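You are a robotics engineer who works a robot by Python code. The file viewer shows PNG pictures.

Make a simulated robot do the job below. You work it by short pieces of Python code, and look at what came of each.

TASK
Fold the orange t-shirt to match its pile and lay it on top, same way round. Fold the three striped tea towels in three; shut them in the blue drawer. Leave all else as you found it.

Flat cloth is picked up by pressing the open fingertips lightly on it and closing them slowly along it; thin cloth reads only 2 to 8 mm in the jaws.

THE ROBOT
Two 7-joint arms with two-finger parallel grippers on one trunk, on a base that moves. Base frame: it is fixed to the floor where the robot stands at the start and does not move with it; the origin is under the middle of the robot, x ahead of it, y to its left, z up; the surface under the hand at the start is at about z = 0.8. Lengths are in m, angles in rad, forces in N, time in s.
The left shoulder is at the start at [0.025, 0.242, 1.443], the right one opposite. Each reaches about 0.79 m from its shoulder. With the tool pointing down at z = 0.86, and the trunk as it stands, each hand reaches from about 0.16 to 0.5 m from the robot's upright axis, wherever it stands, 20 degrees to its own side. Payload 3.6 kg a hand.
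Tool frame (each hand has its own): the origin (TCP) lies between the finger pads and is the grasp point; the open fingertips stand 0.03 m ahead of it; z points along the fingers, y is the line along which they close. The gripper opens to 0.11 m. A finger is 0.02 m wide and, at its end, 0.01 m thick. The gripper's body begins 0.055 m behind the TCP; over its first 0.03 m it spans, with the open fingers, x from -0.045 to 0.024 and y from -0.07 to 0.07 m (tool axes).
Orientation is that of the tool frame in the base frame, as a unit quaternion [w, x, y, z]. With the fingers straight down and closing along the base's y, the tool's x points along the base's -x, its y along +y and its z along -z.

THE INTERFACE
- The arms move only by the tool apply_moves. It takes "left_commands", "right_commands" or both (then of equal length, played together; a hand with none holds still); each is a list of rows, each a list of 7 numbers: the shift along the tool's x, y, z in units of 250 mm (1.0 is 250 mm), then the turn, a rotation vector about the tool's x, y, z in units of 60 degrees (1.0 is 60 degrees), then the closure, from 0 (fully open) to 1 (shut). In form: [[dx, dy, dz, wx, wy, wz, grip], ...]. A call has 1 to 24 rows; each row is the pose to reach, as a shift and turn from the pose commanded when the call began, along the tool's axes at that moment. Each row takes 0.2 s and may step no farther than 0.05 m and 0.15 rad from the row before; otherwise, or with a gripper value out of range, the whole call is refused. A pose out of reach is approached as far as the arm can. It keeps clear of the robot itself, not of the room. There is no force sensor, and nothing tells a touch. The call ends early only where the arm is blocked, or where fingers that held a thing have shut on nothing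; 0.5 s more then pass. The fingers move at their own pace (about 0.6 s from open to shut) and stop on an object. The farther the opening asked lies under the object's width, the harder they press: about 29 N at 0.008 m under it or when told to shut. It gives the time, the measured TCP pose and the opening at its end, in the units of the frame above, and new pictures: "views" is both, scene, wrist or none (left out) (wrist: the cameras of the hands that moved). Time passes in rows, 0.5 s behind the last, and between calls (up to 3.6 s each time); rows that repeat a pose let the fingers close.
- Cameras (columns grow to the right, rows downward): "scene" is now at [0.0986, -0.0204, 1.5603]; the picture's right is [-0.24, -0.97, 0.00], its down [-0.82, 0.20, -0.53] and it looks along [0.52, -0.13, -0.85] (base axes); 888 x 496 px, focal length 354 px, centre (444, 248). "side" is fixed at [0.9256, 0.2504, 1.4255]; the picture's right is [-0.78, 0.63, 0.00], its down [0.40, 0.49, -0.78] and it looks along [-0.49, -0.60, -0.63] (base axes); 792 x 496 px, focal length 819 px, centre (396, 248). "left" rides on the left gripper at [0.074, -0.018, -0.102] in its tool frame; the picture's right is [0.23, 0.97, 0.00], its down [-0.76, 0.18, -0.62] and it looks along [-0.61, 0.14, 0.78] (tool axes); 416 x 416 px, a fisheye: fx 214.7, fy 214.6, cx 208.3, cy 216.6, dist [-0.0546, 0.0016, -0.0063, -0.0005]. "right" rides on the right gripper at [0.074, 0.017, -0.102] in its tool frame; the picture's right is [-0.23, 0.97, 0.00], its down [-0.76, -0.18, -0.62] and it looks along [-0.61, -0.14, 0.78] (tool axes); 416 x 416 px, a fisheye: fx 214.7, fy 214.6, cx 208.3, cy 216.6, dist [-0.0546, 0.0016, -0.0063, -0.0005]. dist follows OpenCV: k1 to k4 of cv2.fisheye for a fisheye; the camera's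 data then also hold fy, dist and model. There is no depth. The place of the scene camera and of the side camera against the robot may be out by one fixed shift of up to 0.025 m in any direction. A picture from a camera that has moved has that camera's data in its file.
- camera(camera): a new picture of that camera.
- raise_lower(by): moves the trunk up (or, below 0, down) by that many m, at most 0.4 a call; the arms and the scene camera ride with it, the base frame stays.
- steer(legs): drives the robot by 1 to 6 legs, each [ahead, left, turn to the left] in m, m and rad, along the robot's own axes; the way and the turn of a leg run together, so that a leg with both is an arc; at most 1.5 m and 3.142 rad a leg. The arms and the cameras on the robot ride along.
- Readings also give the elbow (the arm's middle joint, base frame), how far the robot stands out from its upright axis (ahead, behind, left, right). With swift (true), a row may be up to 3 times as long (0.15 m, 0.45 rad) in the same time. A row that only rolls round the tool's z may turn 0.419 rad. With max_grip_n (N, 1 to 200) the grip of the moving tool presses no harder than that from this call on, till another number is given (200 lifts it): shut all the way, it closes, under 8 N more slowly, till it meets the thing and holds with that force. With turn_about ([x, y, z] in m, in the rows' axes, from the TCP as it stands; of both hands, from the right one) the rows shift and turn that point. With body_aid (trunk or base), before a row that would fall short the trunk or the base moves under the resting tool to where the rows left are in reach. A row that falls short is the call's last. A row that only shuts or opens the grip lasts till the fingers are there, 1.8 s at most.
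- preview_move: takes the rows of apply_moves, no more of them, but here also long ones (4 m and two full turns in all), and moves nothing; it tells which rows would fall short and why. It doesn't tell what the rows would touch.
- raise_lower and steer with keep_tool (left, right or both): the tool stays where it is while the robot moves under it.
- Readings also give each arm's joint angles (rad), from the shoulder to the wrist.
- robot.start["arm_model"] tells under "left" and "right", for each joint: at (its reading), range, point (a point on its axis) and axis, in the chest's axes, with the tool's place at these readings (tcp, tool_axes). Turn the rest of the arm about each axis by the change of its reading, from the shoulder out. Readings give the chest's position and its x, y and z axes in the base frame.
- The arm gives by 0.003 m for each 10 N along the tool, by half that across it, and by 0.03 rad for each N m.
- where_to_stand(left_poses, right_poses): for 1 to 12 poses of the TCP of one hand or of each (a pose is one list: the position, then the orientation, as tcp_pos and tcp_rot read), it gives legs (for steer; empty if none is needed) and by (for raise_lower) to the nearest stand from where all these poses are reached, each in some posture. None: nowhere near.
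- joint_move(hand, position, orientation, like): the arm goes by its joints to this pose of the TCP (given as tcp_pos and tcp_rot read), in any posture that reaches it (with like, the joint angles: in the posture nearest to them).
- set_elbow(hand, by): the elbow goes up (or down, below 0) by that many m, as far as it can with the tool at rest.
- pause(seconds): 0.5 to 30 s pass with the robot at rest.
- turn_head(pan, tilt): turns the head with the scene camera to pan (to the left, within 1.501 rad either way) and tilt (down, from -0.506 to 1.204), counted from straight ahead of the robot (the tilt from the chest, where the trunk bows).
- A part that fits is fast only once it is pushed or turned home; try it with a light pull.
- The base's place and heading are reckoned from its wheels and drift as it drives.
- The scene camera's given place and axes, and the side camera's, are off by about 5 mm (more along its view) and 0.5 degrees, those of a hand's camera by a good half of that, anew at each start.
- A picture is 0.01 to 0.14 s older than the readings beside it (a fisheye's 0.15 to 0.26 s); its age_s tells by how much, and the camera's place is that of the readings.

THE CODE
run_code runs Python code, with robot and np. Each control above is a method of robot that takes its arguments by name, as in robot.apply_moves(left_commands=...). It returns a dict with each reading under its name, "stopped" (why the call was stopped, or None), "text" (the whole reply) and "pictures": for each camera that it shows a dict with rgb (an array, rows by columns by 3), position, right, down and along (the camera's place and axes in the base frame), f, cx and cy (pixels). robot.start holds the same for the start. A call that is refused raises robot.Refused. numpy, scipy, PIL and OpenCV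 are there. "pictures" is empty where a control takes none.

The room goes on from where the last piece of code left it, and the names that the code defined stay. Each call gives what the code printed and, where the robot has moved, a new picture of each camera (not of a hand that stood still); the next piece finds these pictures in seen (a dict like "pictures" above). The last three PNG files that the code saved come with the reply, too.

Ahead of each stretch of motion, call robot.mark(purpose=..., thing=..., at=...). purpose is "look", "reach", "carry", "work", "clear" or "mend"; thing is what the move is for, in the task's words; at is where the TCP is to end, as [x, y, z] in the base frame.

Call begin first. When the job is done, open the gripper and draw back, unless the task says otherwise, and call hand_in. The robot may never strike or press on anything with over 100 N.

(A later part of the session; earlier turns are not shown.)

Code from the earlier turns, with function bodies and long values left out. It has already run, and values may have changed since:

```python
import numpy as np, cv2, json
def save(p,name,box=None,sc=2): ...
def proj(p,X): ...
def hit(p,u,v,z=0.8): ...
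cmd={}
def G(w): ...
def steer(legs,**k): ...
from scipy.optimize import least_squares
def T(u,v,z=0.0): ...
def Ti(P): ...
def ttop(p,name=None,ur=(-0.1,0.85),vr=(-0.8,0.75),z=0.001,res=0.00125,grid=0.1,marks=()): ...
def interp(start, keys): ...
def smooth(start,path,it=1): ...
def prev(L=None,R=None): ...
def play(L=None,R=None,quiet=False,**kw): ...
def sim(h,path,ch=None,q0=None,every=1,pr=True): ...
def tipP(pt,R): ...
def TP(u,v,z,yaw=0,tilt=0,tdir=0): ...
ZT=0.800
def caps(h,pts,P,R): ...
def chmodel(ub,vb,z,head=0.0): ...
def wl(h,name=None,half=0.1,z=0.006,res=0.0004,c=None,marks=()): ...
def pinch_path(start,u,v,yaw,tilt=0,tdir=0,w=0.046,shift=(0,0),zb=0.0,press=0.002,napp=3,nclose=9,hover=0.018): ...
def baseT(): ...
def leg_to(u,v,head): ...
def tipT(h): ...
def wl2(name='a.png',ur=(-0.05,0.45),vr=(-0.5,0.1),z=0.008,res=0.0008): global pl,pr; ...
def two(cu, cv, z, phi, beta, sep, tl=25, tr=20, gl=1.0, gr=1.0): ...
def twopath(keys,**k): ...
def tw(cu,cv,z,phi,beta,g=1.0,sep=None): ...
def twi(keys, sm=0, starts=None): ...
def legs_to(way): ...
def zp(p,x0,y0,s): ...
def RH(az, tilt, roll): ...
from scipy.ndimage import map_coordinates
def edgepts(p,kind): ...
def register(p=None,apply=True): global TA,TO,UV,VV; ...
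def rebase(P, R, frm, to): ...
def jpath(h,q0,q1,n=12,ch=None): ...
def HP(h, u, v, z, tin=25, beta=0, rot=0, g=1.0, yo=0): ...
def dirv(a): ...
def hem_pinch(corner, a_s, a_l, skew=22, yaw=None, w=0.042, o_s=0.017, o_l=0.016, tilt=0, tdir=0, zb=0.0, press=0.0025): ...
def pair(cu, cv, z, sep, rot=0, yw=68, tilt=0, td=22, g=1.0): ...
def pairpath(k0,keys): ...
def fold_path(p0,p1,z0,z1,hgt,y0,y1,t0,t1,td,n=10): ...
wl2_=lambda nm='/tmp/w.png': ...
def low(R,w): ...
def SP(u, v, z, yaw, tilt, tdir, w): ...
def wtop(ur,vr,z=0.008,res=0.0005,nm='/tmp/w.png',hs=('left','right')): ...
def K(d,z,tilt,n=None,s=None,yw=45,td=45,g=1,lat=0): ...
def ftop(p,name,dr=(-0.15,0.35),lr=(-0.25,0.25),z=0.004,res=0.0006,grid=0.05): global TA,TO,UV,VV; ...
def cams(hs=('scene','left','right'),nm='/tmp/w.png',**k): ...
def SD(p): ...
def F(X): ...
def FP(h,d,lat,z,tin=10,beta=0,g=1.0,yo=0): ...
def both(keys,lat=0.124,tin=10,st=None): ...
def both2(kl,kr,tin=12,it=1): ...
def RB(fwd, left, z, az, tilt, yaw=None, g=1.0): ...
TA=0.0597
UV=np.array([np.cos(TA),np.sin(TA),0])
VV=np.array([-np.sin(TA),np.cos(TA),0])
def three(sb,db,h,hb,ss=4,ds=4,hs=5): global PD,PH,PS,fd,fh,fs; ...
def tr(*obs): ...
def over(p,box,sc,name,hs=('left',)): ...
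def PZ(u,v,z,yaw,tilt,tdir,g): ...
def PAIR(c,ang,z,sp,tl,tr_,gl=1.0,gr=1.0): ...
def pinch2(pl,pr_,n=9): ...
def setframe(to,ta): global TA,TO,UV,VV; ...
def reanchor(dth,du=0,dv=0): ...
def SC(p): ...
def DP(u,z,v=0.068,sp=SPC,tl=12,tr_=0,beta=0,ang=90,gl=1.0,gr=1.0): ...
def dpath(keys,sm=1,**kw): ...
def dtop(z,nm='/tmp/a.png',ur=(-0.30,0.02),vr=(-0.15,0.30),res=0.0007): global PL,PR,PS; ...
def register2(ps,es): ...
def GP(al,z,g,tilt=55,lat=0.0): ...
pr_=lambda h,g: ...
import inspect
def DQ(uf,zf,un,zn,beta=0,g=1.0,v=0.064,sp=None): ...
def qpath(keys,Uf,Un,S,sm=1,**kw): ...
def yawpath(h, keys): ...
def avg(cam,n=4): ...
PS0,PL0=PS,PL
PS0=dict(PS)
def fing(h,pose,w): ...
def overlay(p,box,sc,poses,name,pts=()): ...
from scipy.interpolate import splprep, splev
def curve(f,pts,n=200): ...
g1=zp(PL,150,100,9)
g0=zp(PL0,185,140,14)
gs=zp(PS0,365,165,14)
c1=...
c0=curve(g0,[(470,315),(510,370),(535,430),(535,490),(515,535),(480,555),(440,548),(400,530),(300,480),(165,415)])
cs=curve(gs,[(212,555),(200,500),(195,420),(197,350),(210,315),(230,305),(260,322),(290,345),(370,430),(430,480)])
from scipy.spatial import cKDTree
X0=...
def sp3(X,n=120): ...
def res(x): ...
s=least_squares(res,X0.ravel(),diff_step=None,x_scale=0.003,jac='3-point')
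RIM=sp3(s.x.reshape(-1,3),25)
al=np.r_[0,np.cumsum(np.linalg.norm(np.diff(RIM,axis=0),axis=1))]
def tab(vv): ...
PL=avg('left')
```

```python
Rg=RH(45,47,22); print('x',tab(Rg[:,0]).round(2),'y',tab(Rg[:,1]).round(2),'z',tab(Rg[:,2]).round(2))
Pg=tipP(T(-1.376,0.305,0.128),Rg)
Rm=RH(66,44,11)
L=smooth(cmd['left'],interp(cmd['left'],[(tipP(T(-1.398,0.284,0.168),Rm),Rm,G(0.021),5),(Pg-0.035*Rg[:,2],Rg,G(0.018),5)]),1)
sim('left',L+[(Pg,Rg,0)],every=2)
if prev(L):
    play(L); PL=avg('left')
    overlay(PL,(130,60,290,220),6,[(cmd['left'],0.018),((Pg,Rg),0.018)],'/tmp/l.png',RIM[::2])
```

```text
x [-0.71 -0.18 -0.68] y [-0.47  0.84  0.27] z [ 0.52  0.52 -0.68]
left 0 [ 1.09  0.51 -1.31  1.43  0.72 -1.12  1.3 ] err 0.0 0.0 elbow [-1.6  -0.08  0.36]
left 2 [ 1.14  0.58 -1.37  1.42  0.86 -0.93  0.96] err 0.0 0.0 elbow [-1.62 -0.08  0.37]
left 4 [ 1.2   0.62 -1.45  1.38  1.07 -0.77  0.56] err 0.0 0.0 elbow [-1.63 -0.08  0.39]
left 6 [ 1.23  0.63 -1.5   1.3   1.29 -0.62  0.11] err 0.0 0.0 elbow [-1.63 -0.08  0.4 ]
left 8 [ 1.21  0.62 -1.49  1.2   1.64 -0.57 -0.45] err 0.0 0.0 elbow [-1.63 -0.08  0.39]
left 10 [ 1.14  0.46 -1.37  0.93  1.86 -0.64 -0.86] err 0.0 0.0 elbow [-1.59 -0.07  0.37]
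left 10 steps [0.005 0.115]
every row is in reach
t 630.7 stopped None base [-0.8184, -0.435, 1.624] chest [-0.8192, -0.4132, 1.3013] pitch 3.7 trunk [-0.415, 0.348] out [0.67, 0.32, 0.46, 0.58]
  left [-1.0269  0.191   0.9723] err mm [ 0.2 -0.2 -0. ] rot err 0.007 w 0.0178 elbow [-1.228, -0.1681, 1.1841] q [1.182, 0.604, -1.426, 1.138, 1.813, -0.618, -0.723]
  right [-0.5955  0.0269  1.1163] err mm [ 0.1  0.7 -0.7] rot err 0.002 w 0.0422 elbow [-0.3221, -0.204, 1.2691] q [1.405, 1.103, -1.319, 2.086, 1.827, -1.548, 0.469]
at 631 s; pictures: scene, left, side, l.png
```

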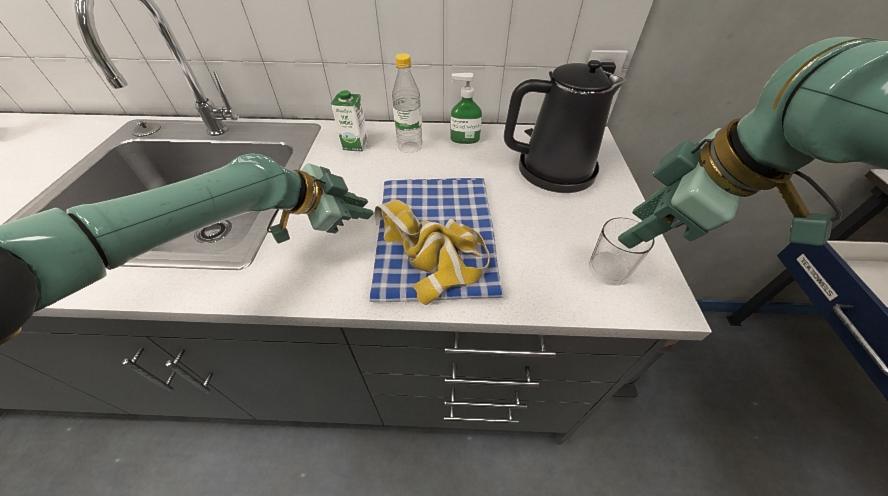

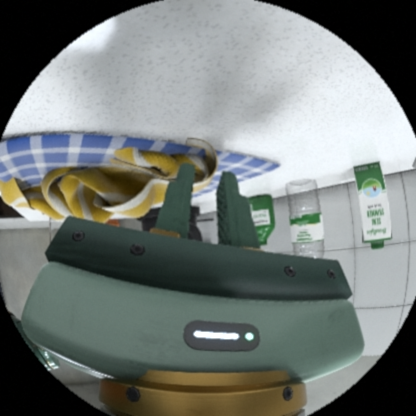

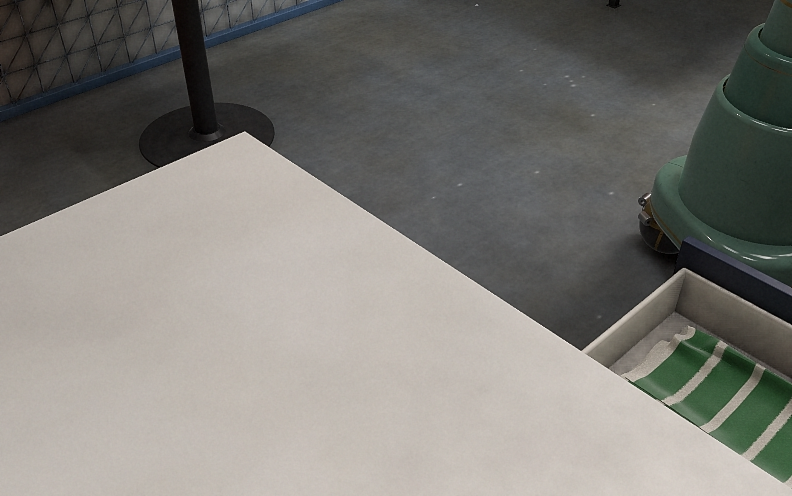

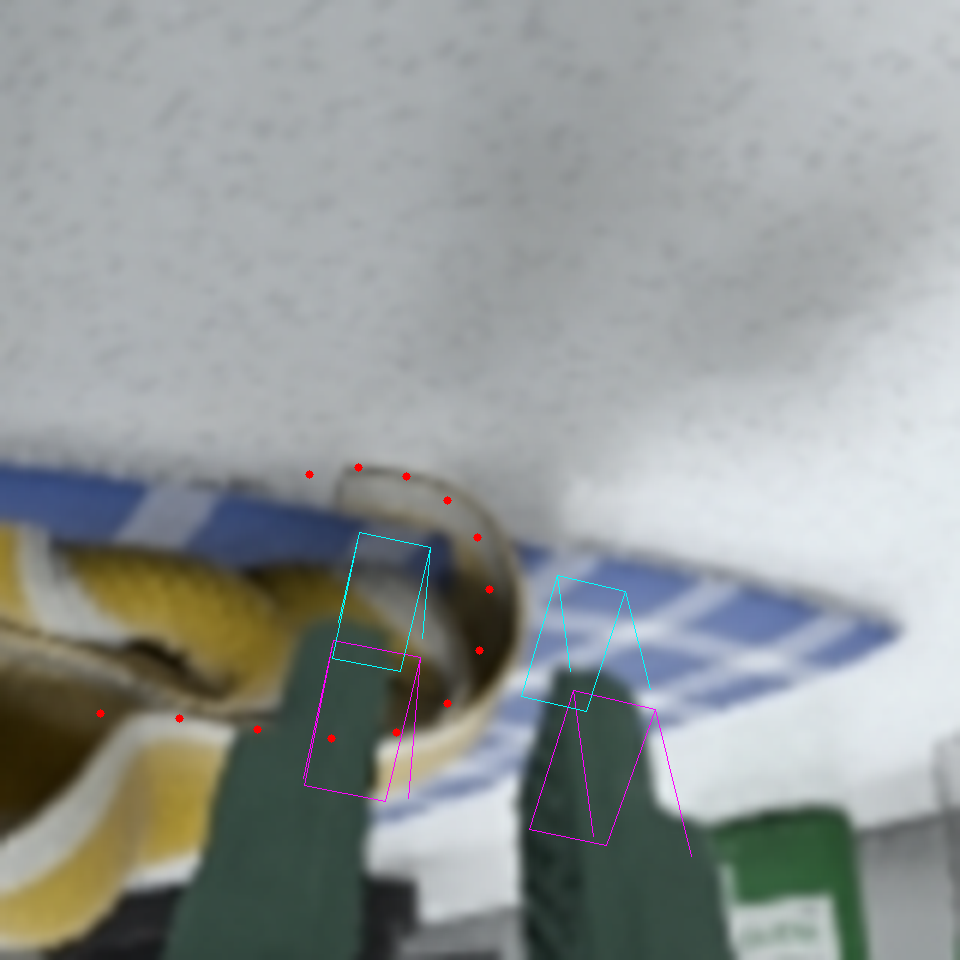

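```python
Pg=tipP(T(-1.376,0.3115,0.1285),Rg)
L=interp(cmd['left'],[(Pg-0.024*Rg[:,2],Rg,G(0.018),2),(Pg,Rg,G(0.018),4)])
if prev(L):
    play(L); PL=avg('left')
    overlay(PL,(140,100,280,240),7,[(cmd['left'],0.018)],'/tmp/l.png')
    PS=SC(avg('scene')); save(PS,'/tmp/s.png',(340,170,430,250),10)
```

```text
left 6 steps [0.008 0.   ]
every row is in reach
t 632.2 stopped None base [-0.8184, -0.435, 1.624] chest [-0.819, -0.413, 1.3013] pitch 3.7 trunk [-0.415, 0.348] out [0.69, 0.32, 0.42, 0.58]
  left [-1.0098  0.2166  0.9488] err mm [ 0.2  0.1 -0.2] rot err 0.003 w 0.0178 elbow [-1.183, -0.1501, 1.1681] q [1.148, 0.442, -1.358, 0.885, 1.89, -0.651, -0.89]
  right [-0.5954  0.0271  1.1162] err mm [ 0.2  0.9 -0.8] rot err 0.002 w 0.0422 elbow [-0.3221, -0.204, 1.2691] q [1.405, 1.103, -1.319, 2.086, 1.827, -1.548, 0.469]
at 632 s; pictures: scene, left, side, l.png, s.png
```

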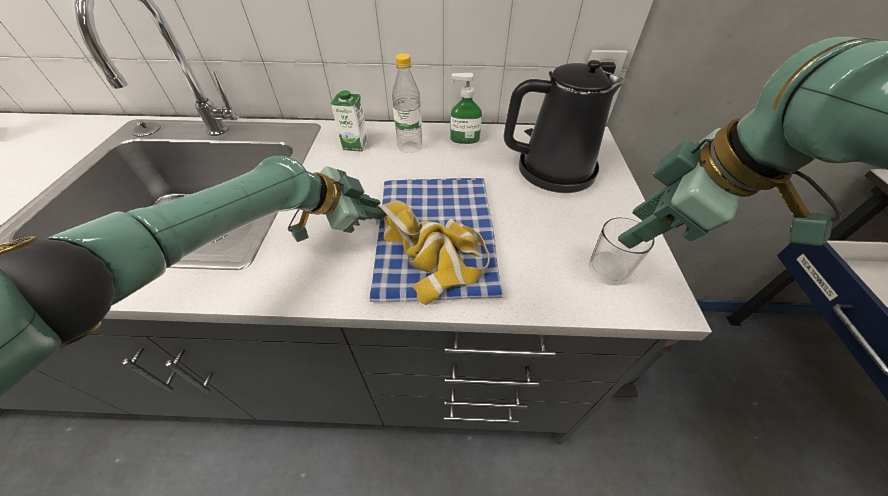

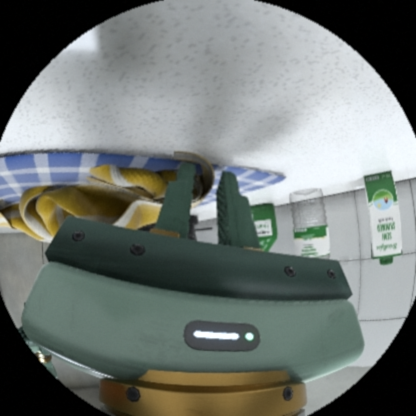

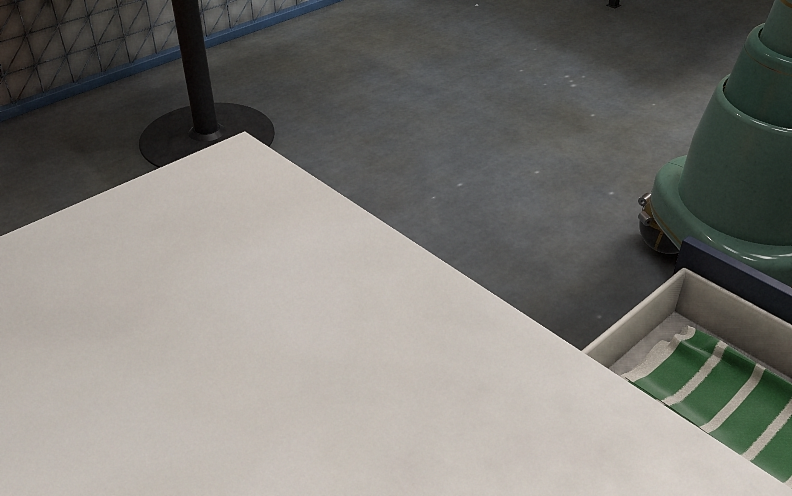

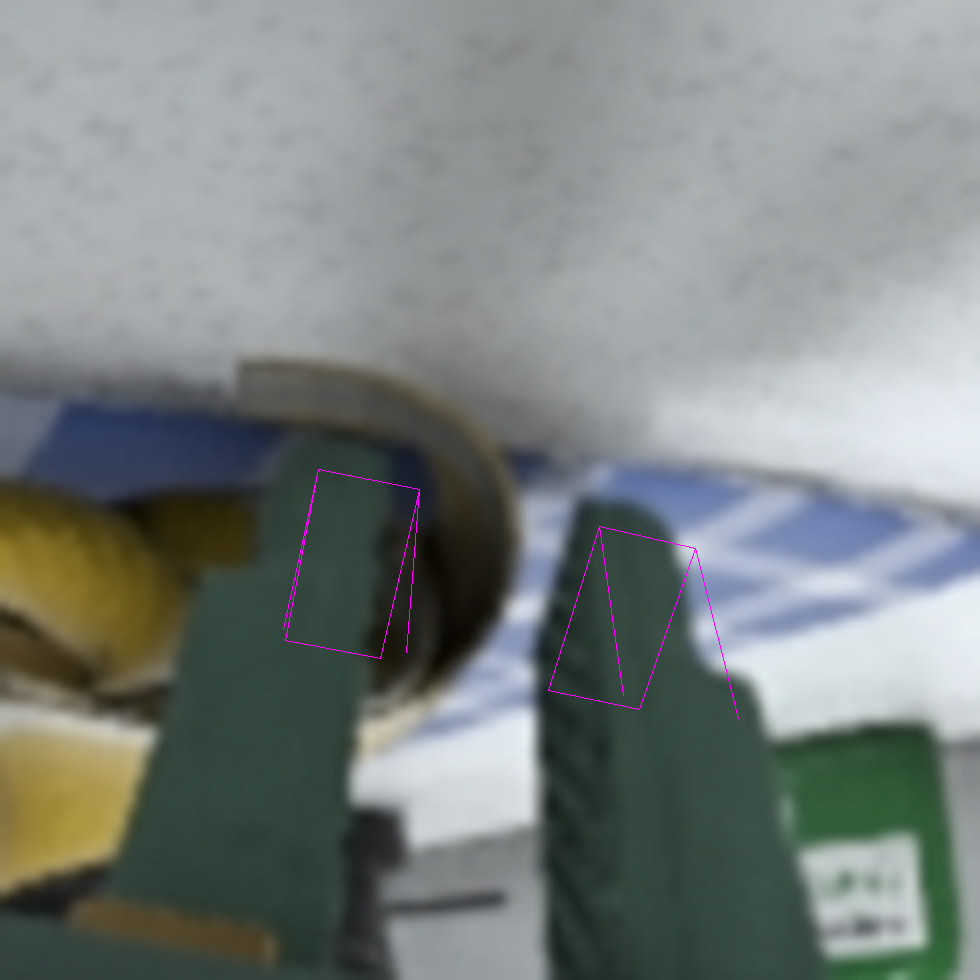

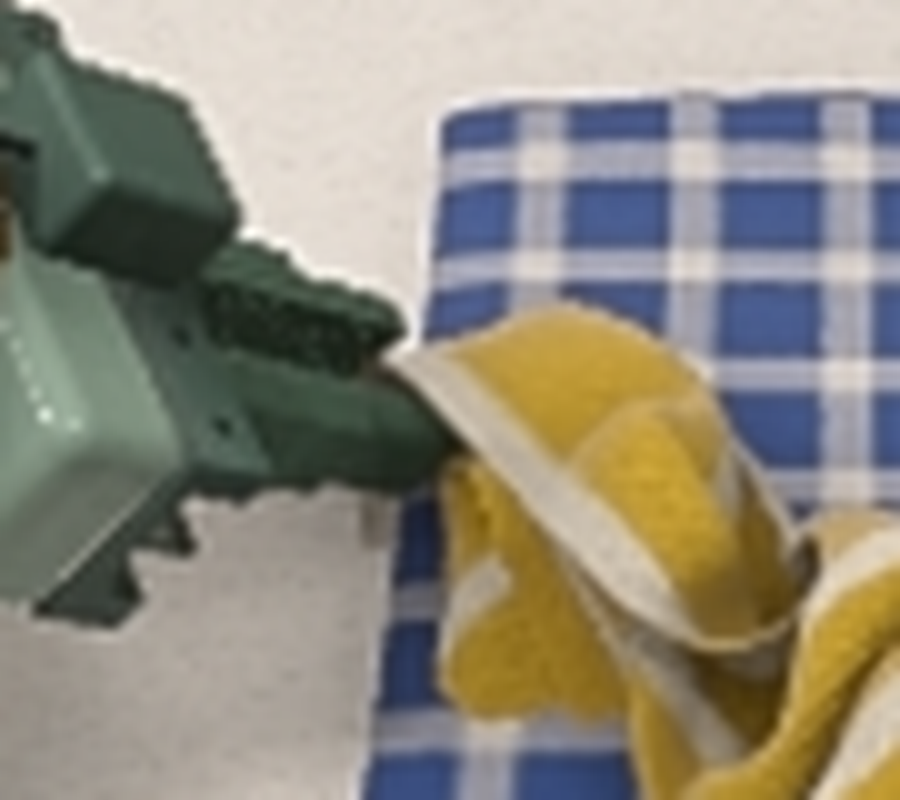

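```python
Pc=Pg+0.002*Rg[:,1]+0.002*UV
L=interp(cmd['left'],[(Pc,Rg,1.0,3),(None,None,None,2)])
k1=(*TP(-1.362,0.30,0.205,91-82,38,91-34),1.0)
L2=interp(L[-1],[(Pc+np.array([0,0,0.015]),Rg,1.0,1),(*k1,4)])
robot.mark(purpose='carry',thing='yellow striped tea towel',at=list(T(-1.26,0.2,0.69)))
if prev(L+L2):
    play(L+L2); PL=avg('left'); save(PL,'/tmp/l.png',(60,20,360,260),4)
    PS=SC(avg('scene')); save(PS,'/tmp/s.png',(330,130,520,320),6)
```

```text
left 10 steps [0.017 0.091]
every row is in reach
t 635.7 stopped None base [-0.8184, -0.435, 1.624] chest [-0.8192, -0.4132, 1.3016] pitch 3.7 trunk [-0.415, 0.348] out [0.67, 0.32, 0.43, 0.58]
  left [-0.9887  0.2063  1.0277] err mm [ 1.4  0.5 -0.9] rot err 0.004 w 0.0023 elbow [-1.202, -0.133, 1.2401] q [1.431, 0.504, -1.628, 1.215, 1.536, -0.822, -0.408]
  right [-0.5956  0.027   1.1163] err mm [ 0.   0.8 -0.7] rot err 0.002 w 0.0422 elbow [-0.3219, -0.2041, 1.27] q [1.405, 1.103, -1.319, 2.084, 1.827, -1.546, 0.469]
at 636 s; pictures: scene, left, side, l.png, s.png
```

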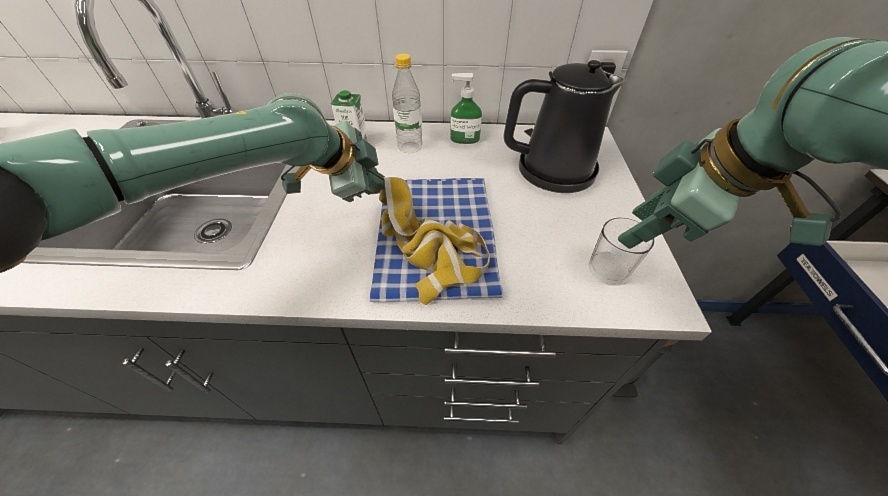

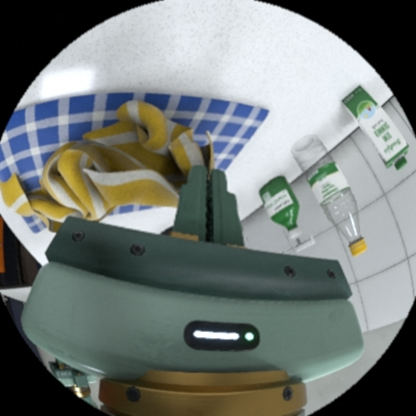

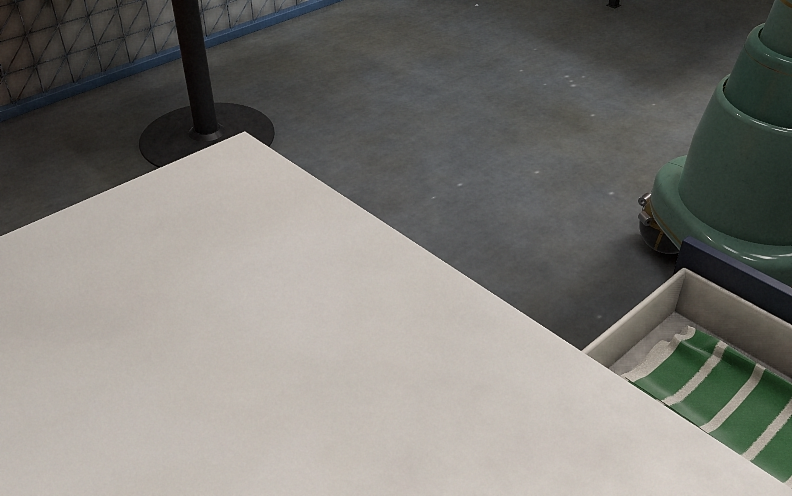

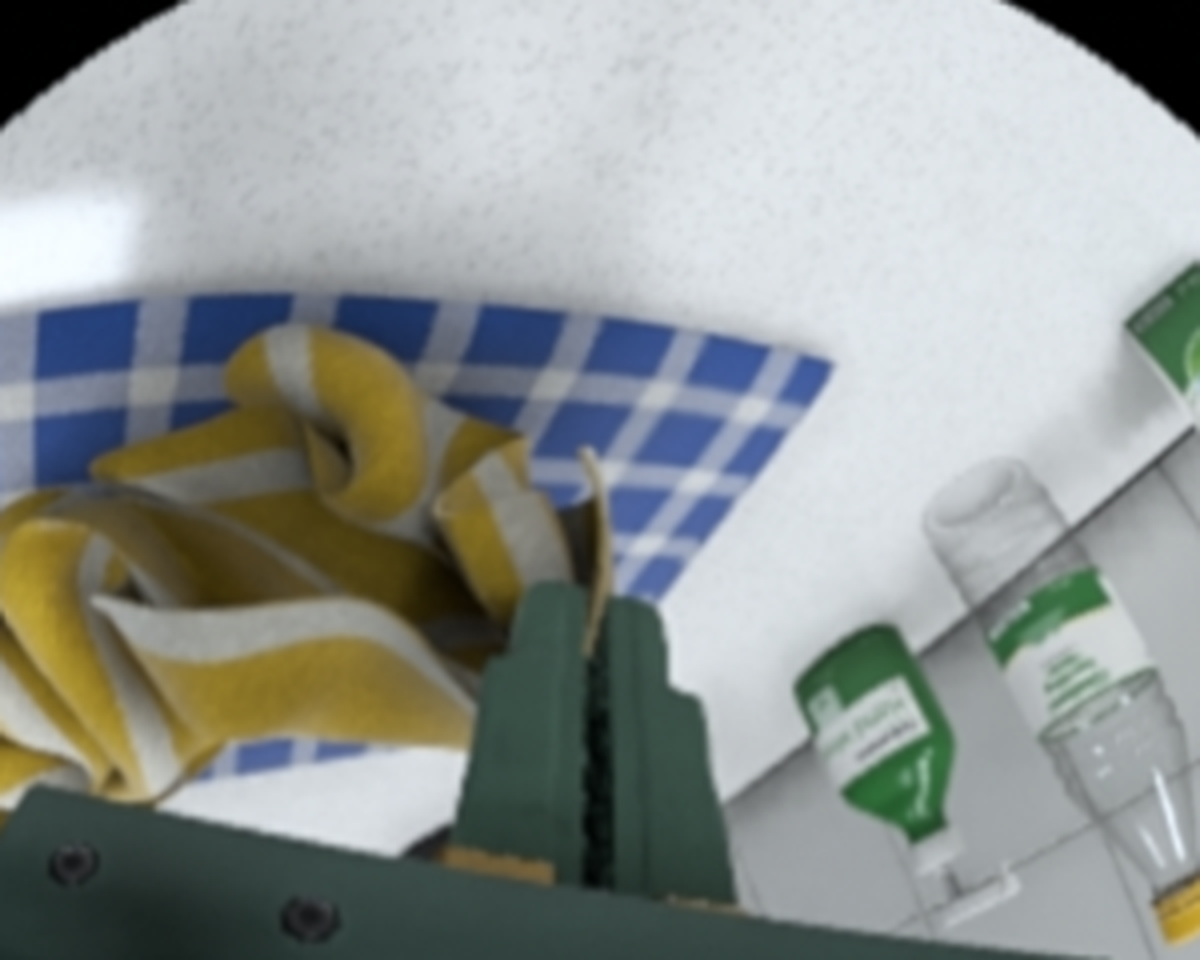

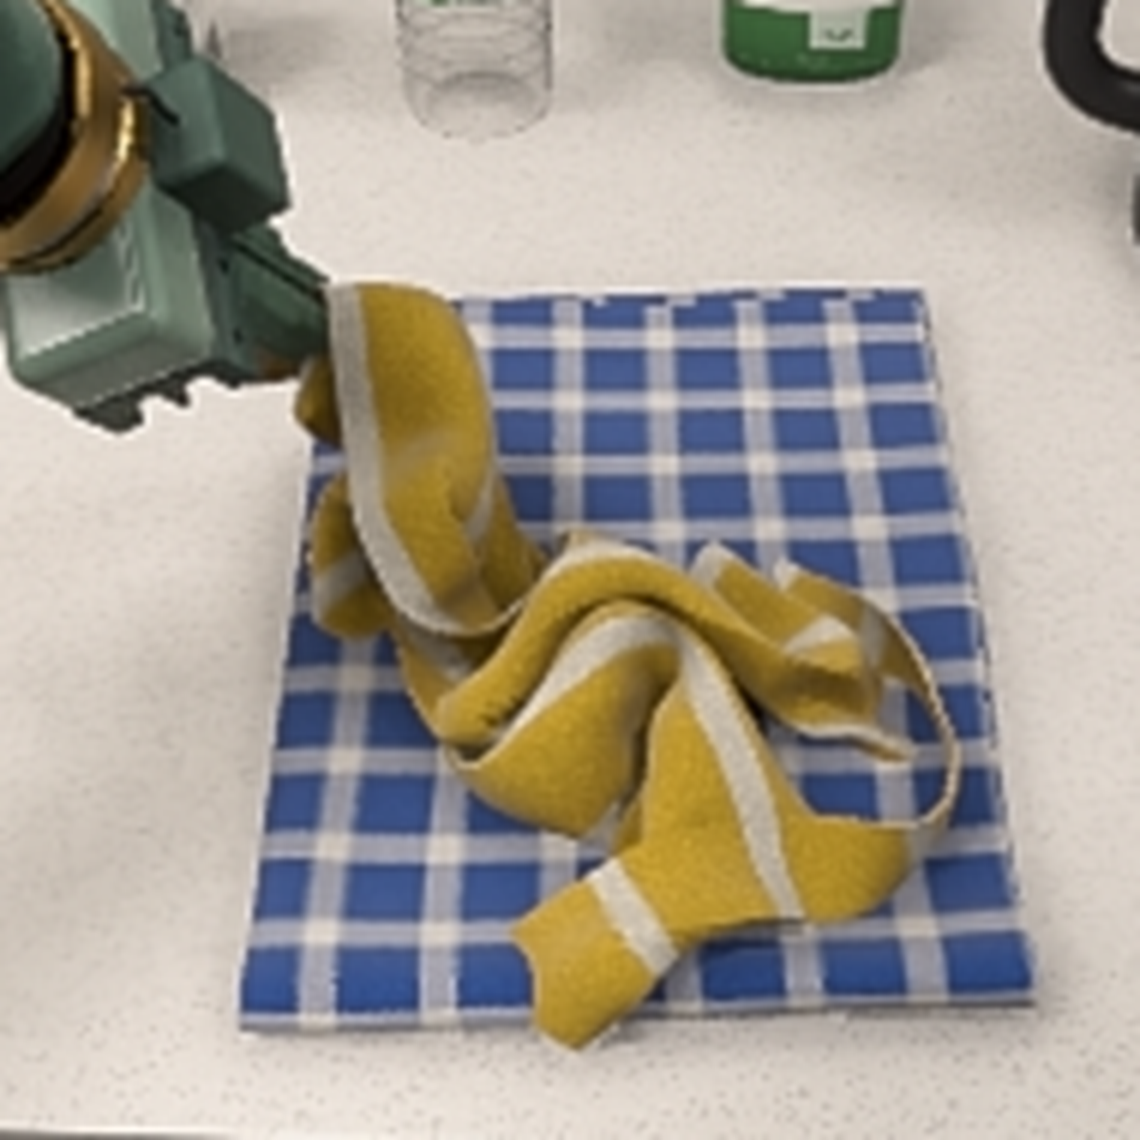

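```python
h0=baseT()[2]
def KL(u,v,z,yaw,tilt,az,n): return (*TP(u,v,z,h0+yaw,tilt,h0+az),1.0,n)
keys=[KL(-1.325,0.27,0.31,-112,30,-10,5),KL(-1.28,0.23,0.43,-143,45,8,6),KL(-1.25,0.205,0.56,-165,64,10,5),KL(-1.24,0.19,0.68,-172,75,8,5)]
L=smooth(cmd['left'],interp(cmd['left'],keys),2)
sim('left',L,every=2); prev(L)
PD=SD(robot.camera(camera='side')['pictures']['side'])
print('post',Ti(hit(PD,205,135,z=0.0)),'post base edge',Ti(hit(PD,275,135,z=0.0)),Ti(hit(PD,200,165,z=0.0)),'fence',Ti(hit(PD,330,3,z=0.0)),Ti(hit(PD,0,122,z=0.0)))
```

```text
left 0 [ 1.49  0.49 -1.64  1.26  1.54 -0.94 -0.41] err 0.0 0.0 elbow [-1.59 -0.04  0.46]
left 2 [ 1.6   0.45 -1.66  1.33  1.57 -1.16 -0.44] err 0.0 0.0 elbow [-1.58 -0.03  0.49]
left 4 [ 1.69  0.39 -1.67  1.39  1.61 -1.36 -0.48] err 0.0 0.0 elbow [-1.57 -0.03  0.52]
left 6 [ 1.78  0.35 -1.68  1.46  1.61 -1.51 -0.49] err 0.0 0.0 elbow [-1.55 -0.03  0.54]
left 8 [ 1.86  0.31 -1.69  1.54  1.61 -1.64 -0.52] err 0.0 0.0 elbow [-1.54 -0.03  0.57]
left 10 [ 1.94  0.26 -1.69  1.59  1.62 -1.75 -0.58] err 0.0 0.0 elbow [-1.53 -0.03  0.59]
left 12 [ 2.03  0.22 -1.69  1.63  1.63 -1.85 -0.64] err 0.0 0.0 elbow [-1.51 -0.04  0.62]
left 14 [ 2.12  0.18 -1.68  1.65  1.62 -1.92 -0.72] err 0.0 0.0 elbow [-1.5  -0.05  0.64]
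left 16 [ 2.19  0.17 -1.65  1.65  1.61 -1.96 -0.82] err 0.0 0.0 elbow [-1.49 -0.06  0.66]
left 18 [ 2.25  0.16 -1.62  1.62  1.6  -1.98 -0.9 ] err 0.0 0.0 elbow [-1.49 -0.07  0.68]
left 20 [ 2.3   0.15 -1.57  1.57  1.57 -1.98 -1.  ] err 0.0 0.0 elbow [-1.49 -0.08  0.69]
left 21 steps [0.026 0.13 ]
every row is in reach
post [-0.59325451 -1.92617411 -0.8       ] post base edge [-0.75935184 -1.76487828 -0.8       ] [-0.48225586 -1.78670199 -0.8       ] fence [-1.58337307 -2.45955284 -0.8       ] [-0.14056386 -2.48155833 -0.8       ]
at 636 s; pictures: scene, side
```

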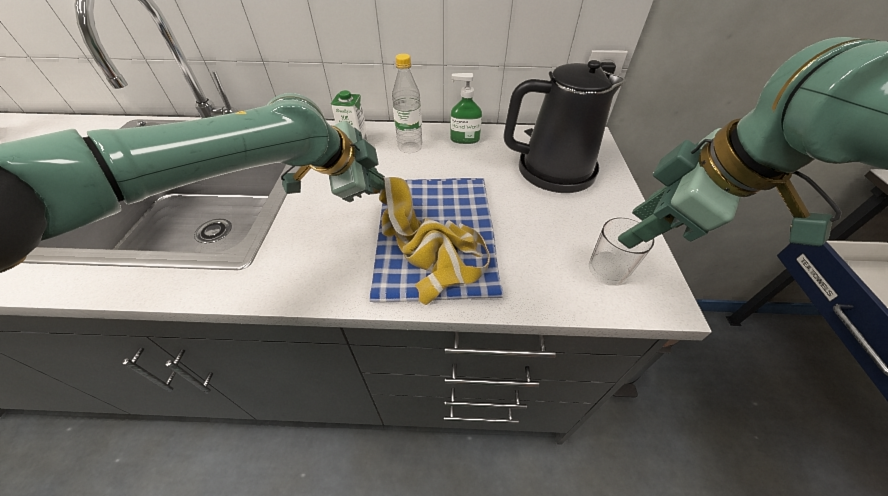

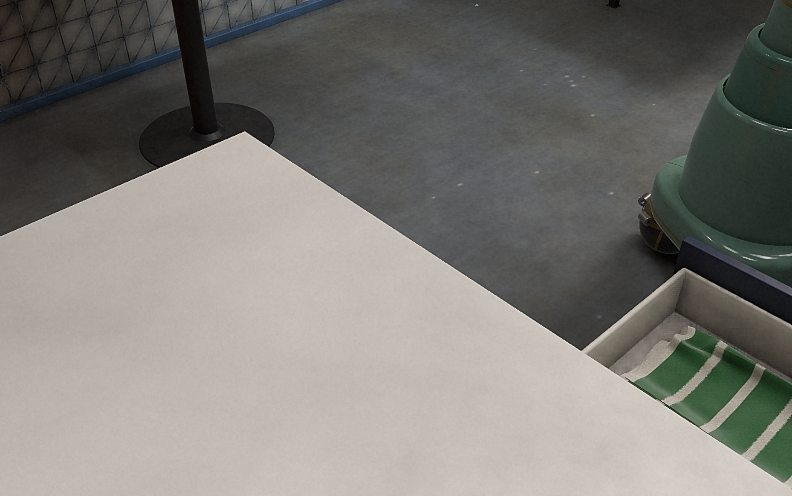

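```python
play(L)
PS=SC(avg('scene')); save(PS,'/tmp/s.png',(290,0,590,330),3)
```

```text
t 640.8 stopped None base [-0.8184, -0.4349, 1.624] chest [-0.8193, -0.4132, 1.301] pitch 3.7 trunk [-0.415, 0.348] out [0.56, 0.32, 0.31, 0.58]
  left [-0.8484  0.0887  1.4874] err mm [ 0.4  0.5 -0.4] rot err 0.002 w 0.0023 elbow [-1.089, -0.177, 1.512] q [2.389, 0.14, -1.676, 1.571, 1.606, -1.873, -1.002]
  right [-0.5956  0.0269  1.1163] err mm [ 0.   0.7 -0.7] rot err 0.002 w 0.0422 elbow [-0.3221, -0.2041, 1.2691] q [1.407, 1.105, -1.319, 2.086, 1.829, -1.548, 0.469]
at 641 s; pictures: scene, left, side, s.png
```

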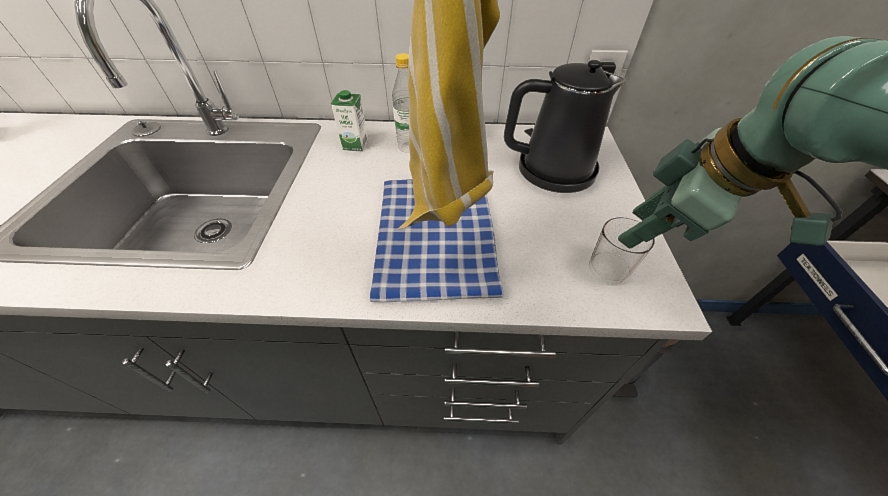

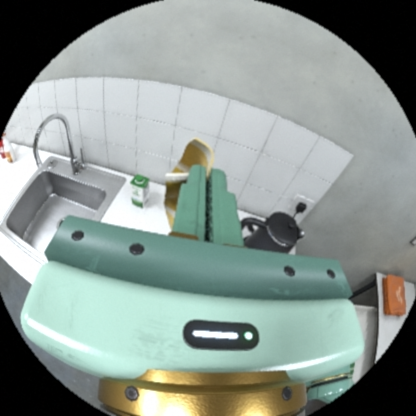

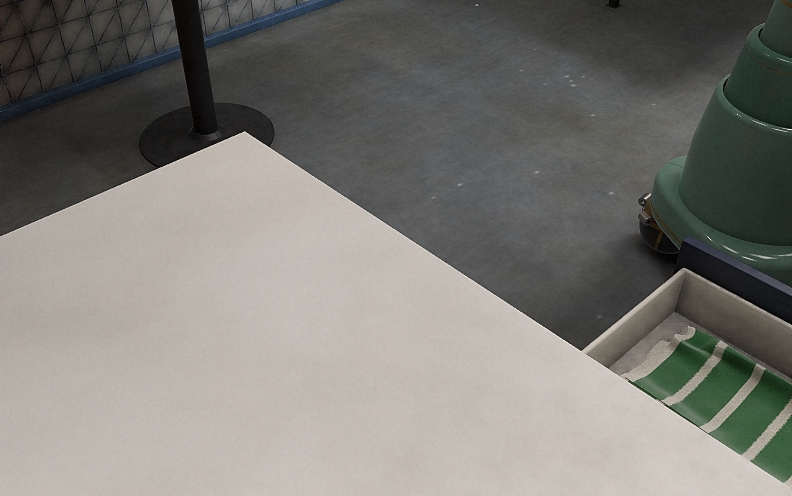

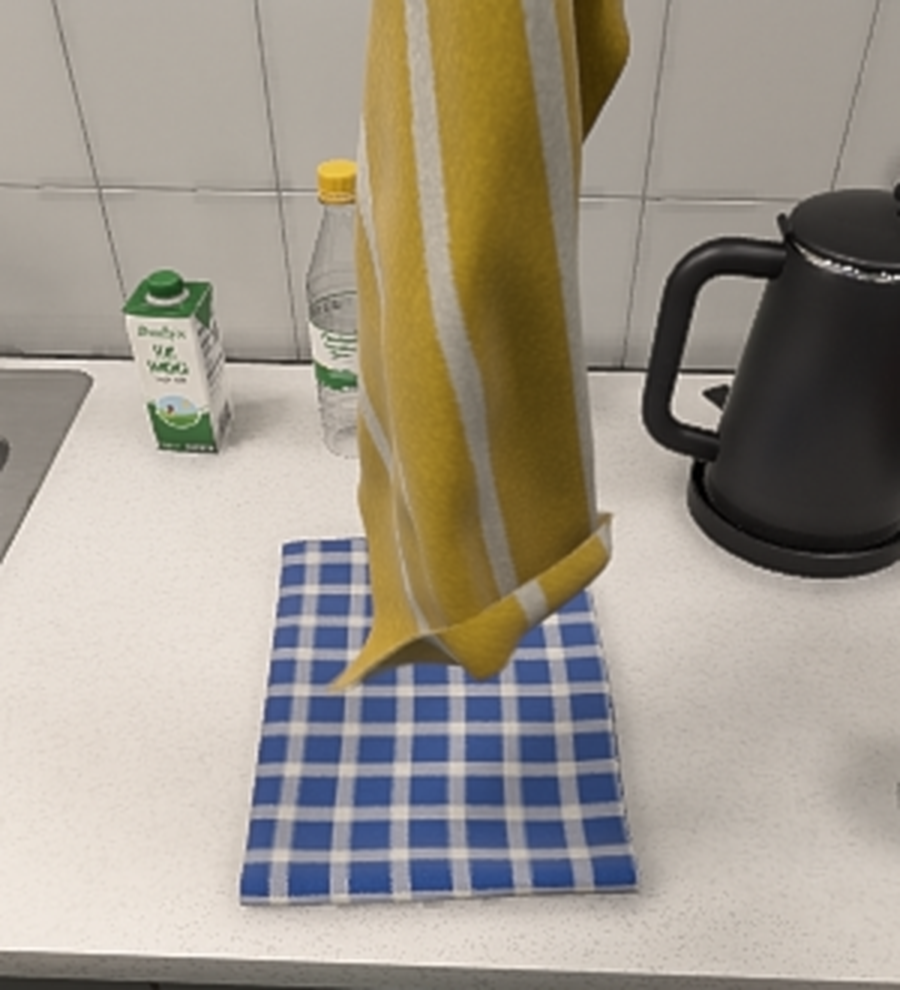

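```python
robot.mark(purpose='carry',thing='yellow striped tea towel',at=list(T(0.29,-0.39,0.68)))
lg=legs_to([(-1.12,-0.58,78),(-0.72,-0.57,36),(-0.262,-0.41,1.0)]); print(np.round(lg,3))
r=steer(lg)
print(baseT())
reanchor(+0.044)
PS=SC(avg('scene')); PR=avg('right')
ttop(PS,'/tmp/a.png',(-0.4,0.85),(-0.9,0.75),res=0.0016)
```

```text
[[-0.206 -0.127 -0.222]
 [ 0.231 -0.338 -0.733]
 [ 0.493  0.007 -0.611]]
t 651.7 stopped None base [0.1668, -0.4261, 0.093] chest [0.1915, -0.427, 1.3009] pitch 3.7 trunk [-0.414, 0.349] out [0.56, 0.31, 0.31, 0.58]
  left [ 0.692  -0.3792  1.4875] err mm [0. 0. 0.] rot err 0.0 w 0.0023 elbow [0.4168, -0.149, 1.512] q [2.389, 0.138, -1.676, 1.567, 1.607, -1.873, -1.002]
  right [ 0.6396 -0.6339  1.1162] err mm [0. 0. 0.] rot err 0.0 w 0.0422 elbow [0.419, -0.9149, 1.2691] q [1.407, 1.105, -1.319, 2.086, 1.829, -1.548, 0.469]
(np.float64(-0.2414651260057165), np.float64(-0.3933866155990786), np.float64(3.024905508844976))
at 652 s; pictures: scene, right, left, side, a.png
```

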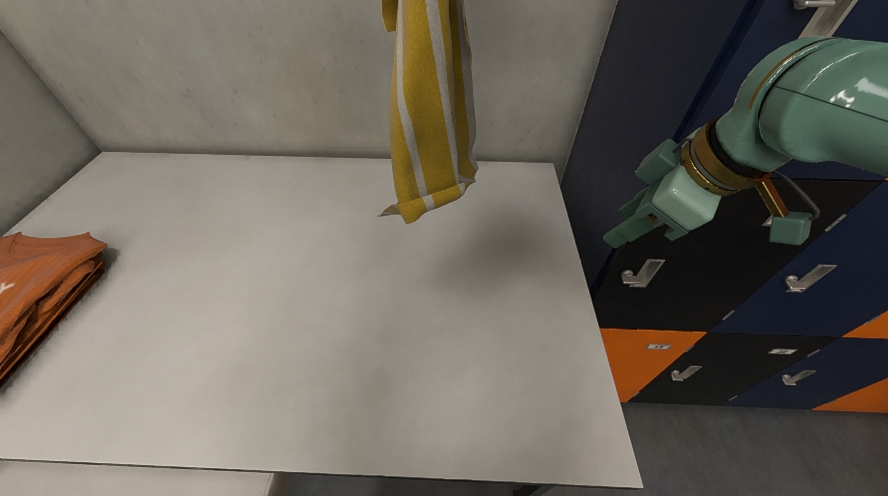

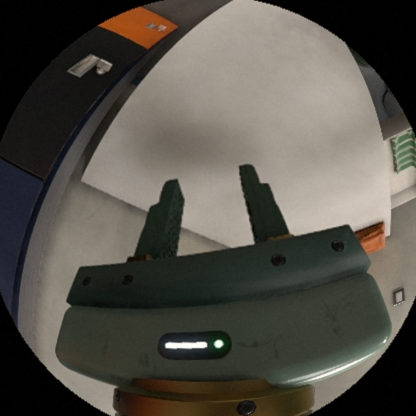

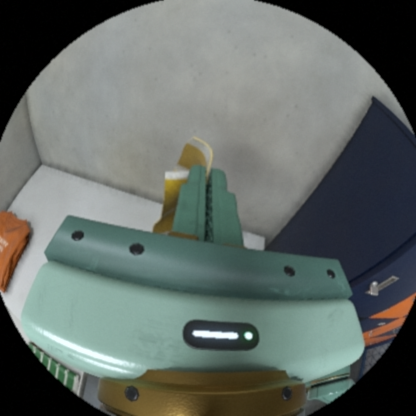

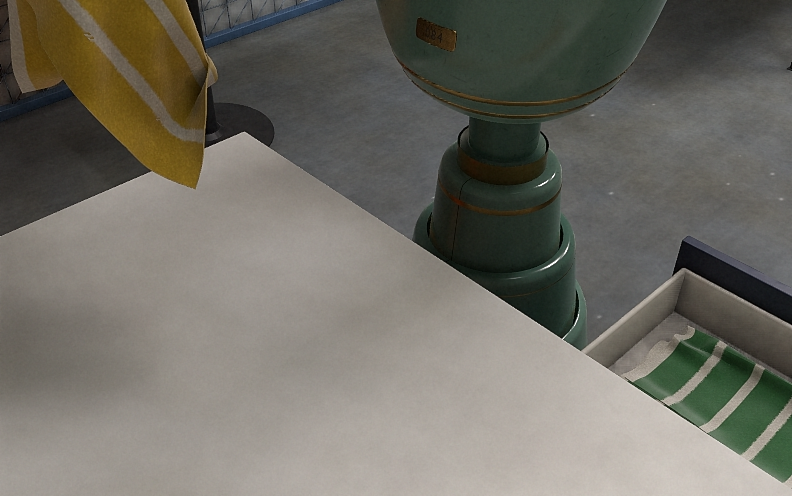

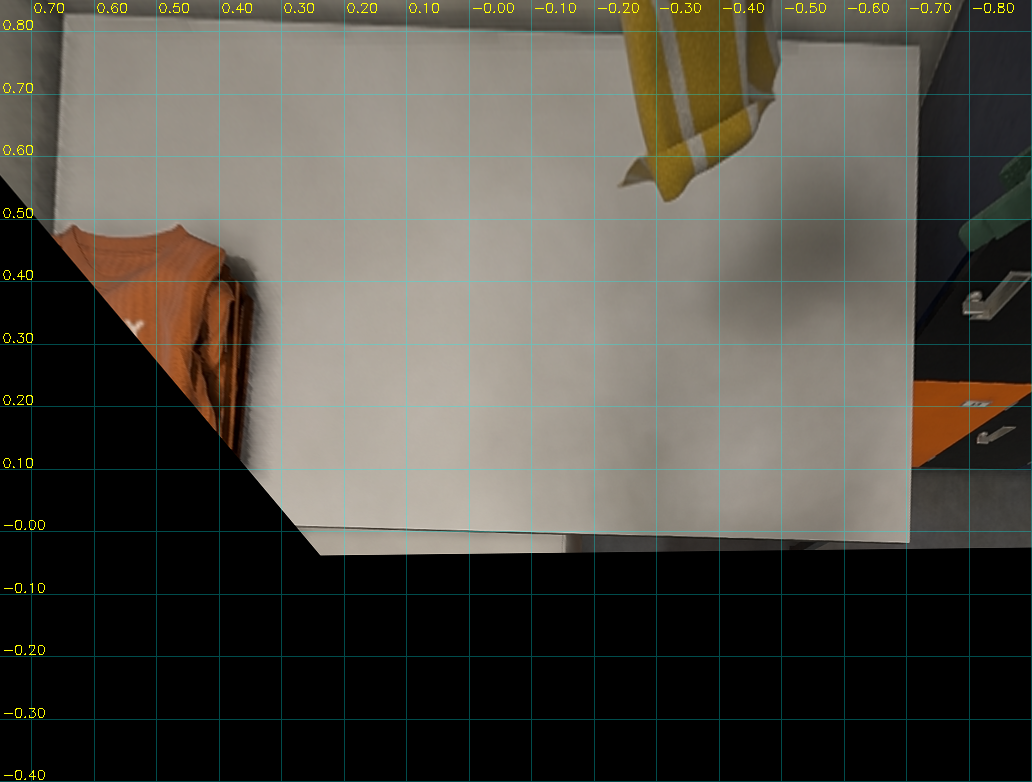

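```python
reanchor(-0.026)
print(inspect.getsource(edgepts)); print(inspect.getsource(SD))
PS=SC(avg('scene')); register2([PS],[PS]); PS=SC(avg('scene')); register2([PS],[PS]); print(baseT(),tipT('left'),tipT('right'))
PS=SC(avg('scene')); PD=SD(avg('side'))
save(PS,'/tmp/s.png',(350,0,520,240),4); save(PD,'/tmp/d.png',(0,0,260,200),4); ttop(PS,'/tmp/a.png',(-0.1,0.85),(-0.8,0.75),res=0.0016)
```

```text
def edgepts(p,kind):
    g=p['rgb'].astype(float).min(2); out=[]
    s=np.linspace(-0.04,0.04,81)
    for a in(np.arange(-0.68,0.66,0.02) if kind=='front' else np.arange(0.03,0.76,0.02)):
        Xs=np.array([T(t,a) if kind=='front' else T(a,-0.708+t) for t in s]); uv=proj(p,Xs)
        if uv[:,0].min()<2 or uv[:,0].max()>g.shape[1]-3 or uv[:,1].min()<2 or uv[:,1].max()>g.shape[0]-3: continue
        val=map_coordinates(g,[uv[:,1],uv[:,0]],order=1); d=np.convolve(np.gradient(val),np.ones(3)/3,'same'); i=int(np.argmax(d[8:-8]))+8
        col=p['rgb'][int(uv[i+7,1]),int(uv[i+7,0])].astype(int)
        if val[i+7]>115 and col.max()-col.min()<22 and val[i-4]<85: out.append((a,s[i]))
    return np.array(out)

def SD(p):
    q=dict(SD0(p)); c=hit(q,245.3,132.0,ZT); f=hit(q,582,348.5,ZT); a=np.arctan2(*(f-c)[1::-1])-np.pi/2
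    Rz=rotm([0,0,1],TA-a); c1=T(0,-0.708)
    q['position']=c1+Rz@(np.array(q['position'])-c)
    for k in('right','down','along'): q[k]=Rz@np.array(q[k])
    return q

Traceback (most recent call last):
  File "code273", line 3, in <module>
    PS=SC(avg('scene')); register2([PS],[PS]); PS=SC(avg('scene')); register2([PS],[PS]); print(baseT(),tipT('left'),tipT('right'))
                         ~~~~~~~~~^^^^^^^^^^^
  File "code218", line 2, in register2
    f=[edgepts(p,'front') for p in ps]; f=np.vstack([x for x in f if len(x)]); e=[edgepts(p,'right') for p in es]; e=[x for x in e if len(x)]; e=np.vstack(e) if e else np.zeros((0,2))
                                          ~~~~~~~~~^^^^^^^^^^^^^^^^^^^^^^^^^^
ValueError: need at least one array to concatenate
at 653 s; pictures: none, as the robot has not moved
```

```python
def edgepts2(p,kind,b=0.02):
    g=p['rgb'].astype(float).min(2); out=[]; n=int(b*2000)+1
    s=np.linspace(-b,b,n)
    for a in(np.arange(-0.68,0.66,0.02) if kind=='front' else np.arange(0.03,0.76,0.02)):
        Xs=np.array([T(t,a) if kind=='front' else T(a,-0.708+t) for t in s]); uv=proj(p,Xs)
        if uv[:,0].min()<1 or uv[:,0].max()>g.shape[1]-2 or uv[:,1].min()<1 or uv[:,1].max()>g.shape[0]-1.5: continue
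        val=map_coordinates(g,[uv[:,1],uv[:,0]],order=1); d=np.convolve(np.gradient(val),np.ones(3)/3,'same'); i=int(np.argmax(d[4:-4]))+4
        if val[min(i+4,n-1)]>105 and val[i-3]<90: out.append((a,s[i]))
    return np.array(out)
def register3(ps,es,b=0.015):
    f=np.vstack([edgepts2(p,'front',b).reshape(-1,2) for p in ps]); e=np.vstack([edgepts2(p,'right',0.02).reshape(-1,2) for p in es])
    x=least_squares(lambda x:np.r_[f[:,1]-(x[0]-x[2]*f[:,0]),e[:,1]-(x[1]+x[2]*e[:,0]),x*0.02],np.zeros(3),loss='cauchy',f_scale=0.002).x
    print('register',len(f),len(e),x.round(4)); setframe(T(x[0],x[1])[:2],TA+x[2])
print([Ti(hit(PS,*q,z=ZT)).round(3) for q in [(0,459),(275,472),(642,487.5),(553.5,163.5),(102,152)]])
register3([PS],[PS]); PS=SC(avg('scene')); register3([PS],[PS]); print(baseT(),tipT('left'),tipT('right'))
PS=SC(avg('scene')); PD=SD(avg('side'))
save(PS,'/tmp/s.png',(350,0,520,240),4); save(PD,'/tmp/d.png',(0,0,260,200),4); ttop(PS,'/tmp/a.png',(-0.1,0.85),(-0.8,0.75),res=0.0016)
```

```text
[array([-0.01 ,  0.284,  0.   ]), array([-0.011, -0.15 ,  0.   ]), array([-0.01 , -0.698,  0.   ]), array([ 0.782, -0.697,  0.   ]), array([0.798, 0.676, 0.   ])]
register 29 37 [-0.0107  0.0095  0.0029]
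register 26 37 [ 0.0003 -0.0004  0.0009]
(np.float64(-0.23261550567167666), np.float64(-0.40159344617092685), np.float64(1.7763750528553037)) [ 0.32302654 -0.38242778  0.67967681] [ 0.23525215 -0.63148503  0.28835408]
at 653 s; pictures: s.png, d.png, a.png
```

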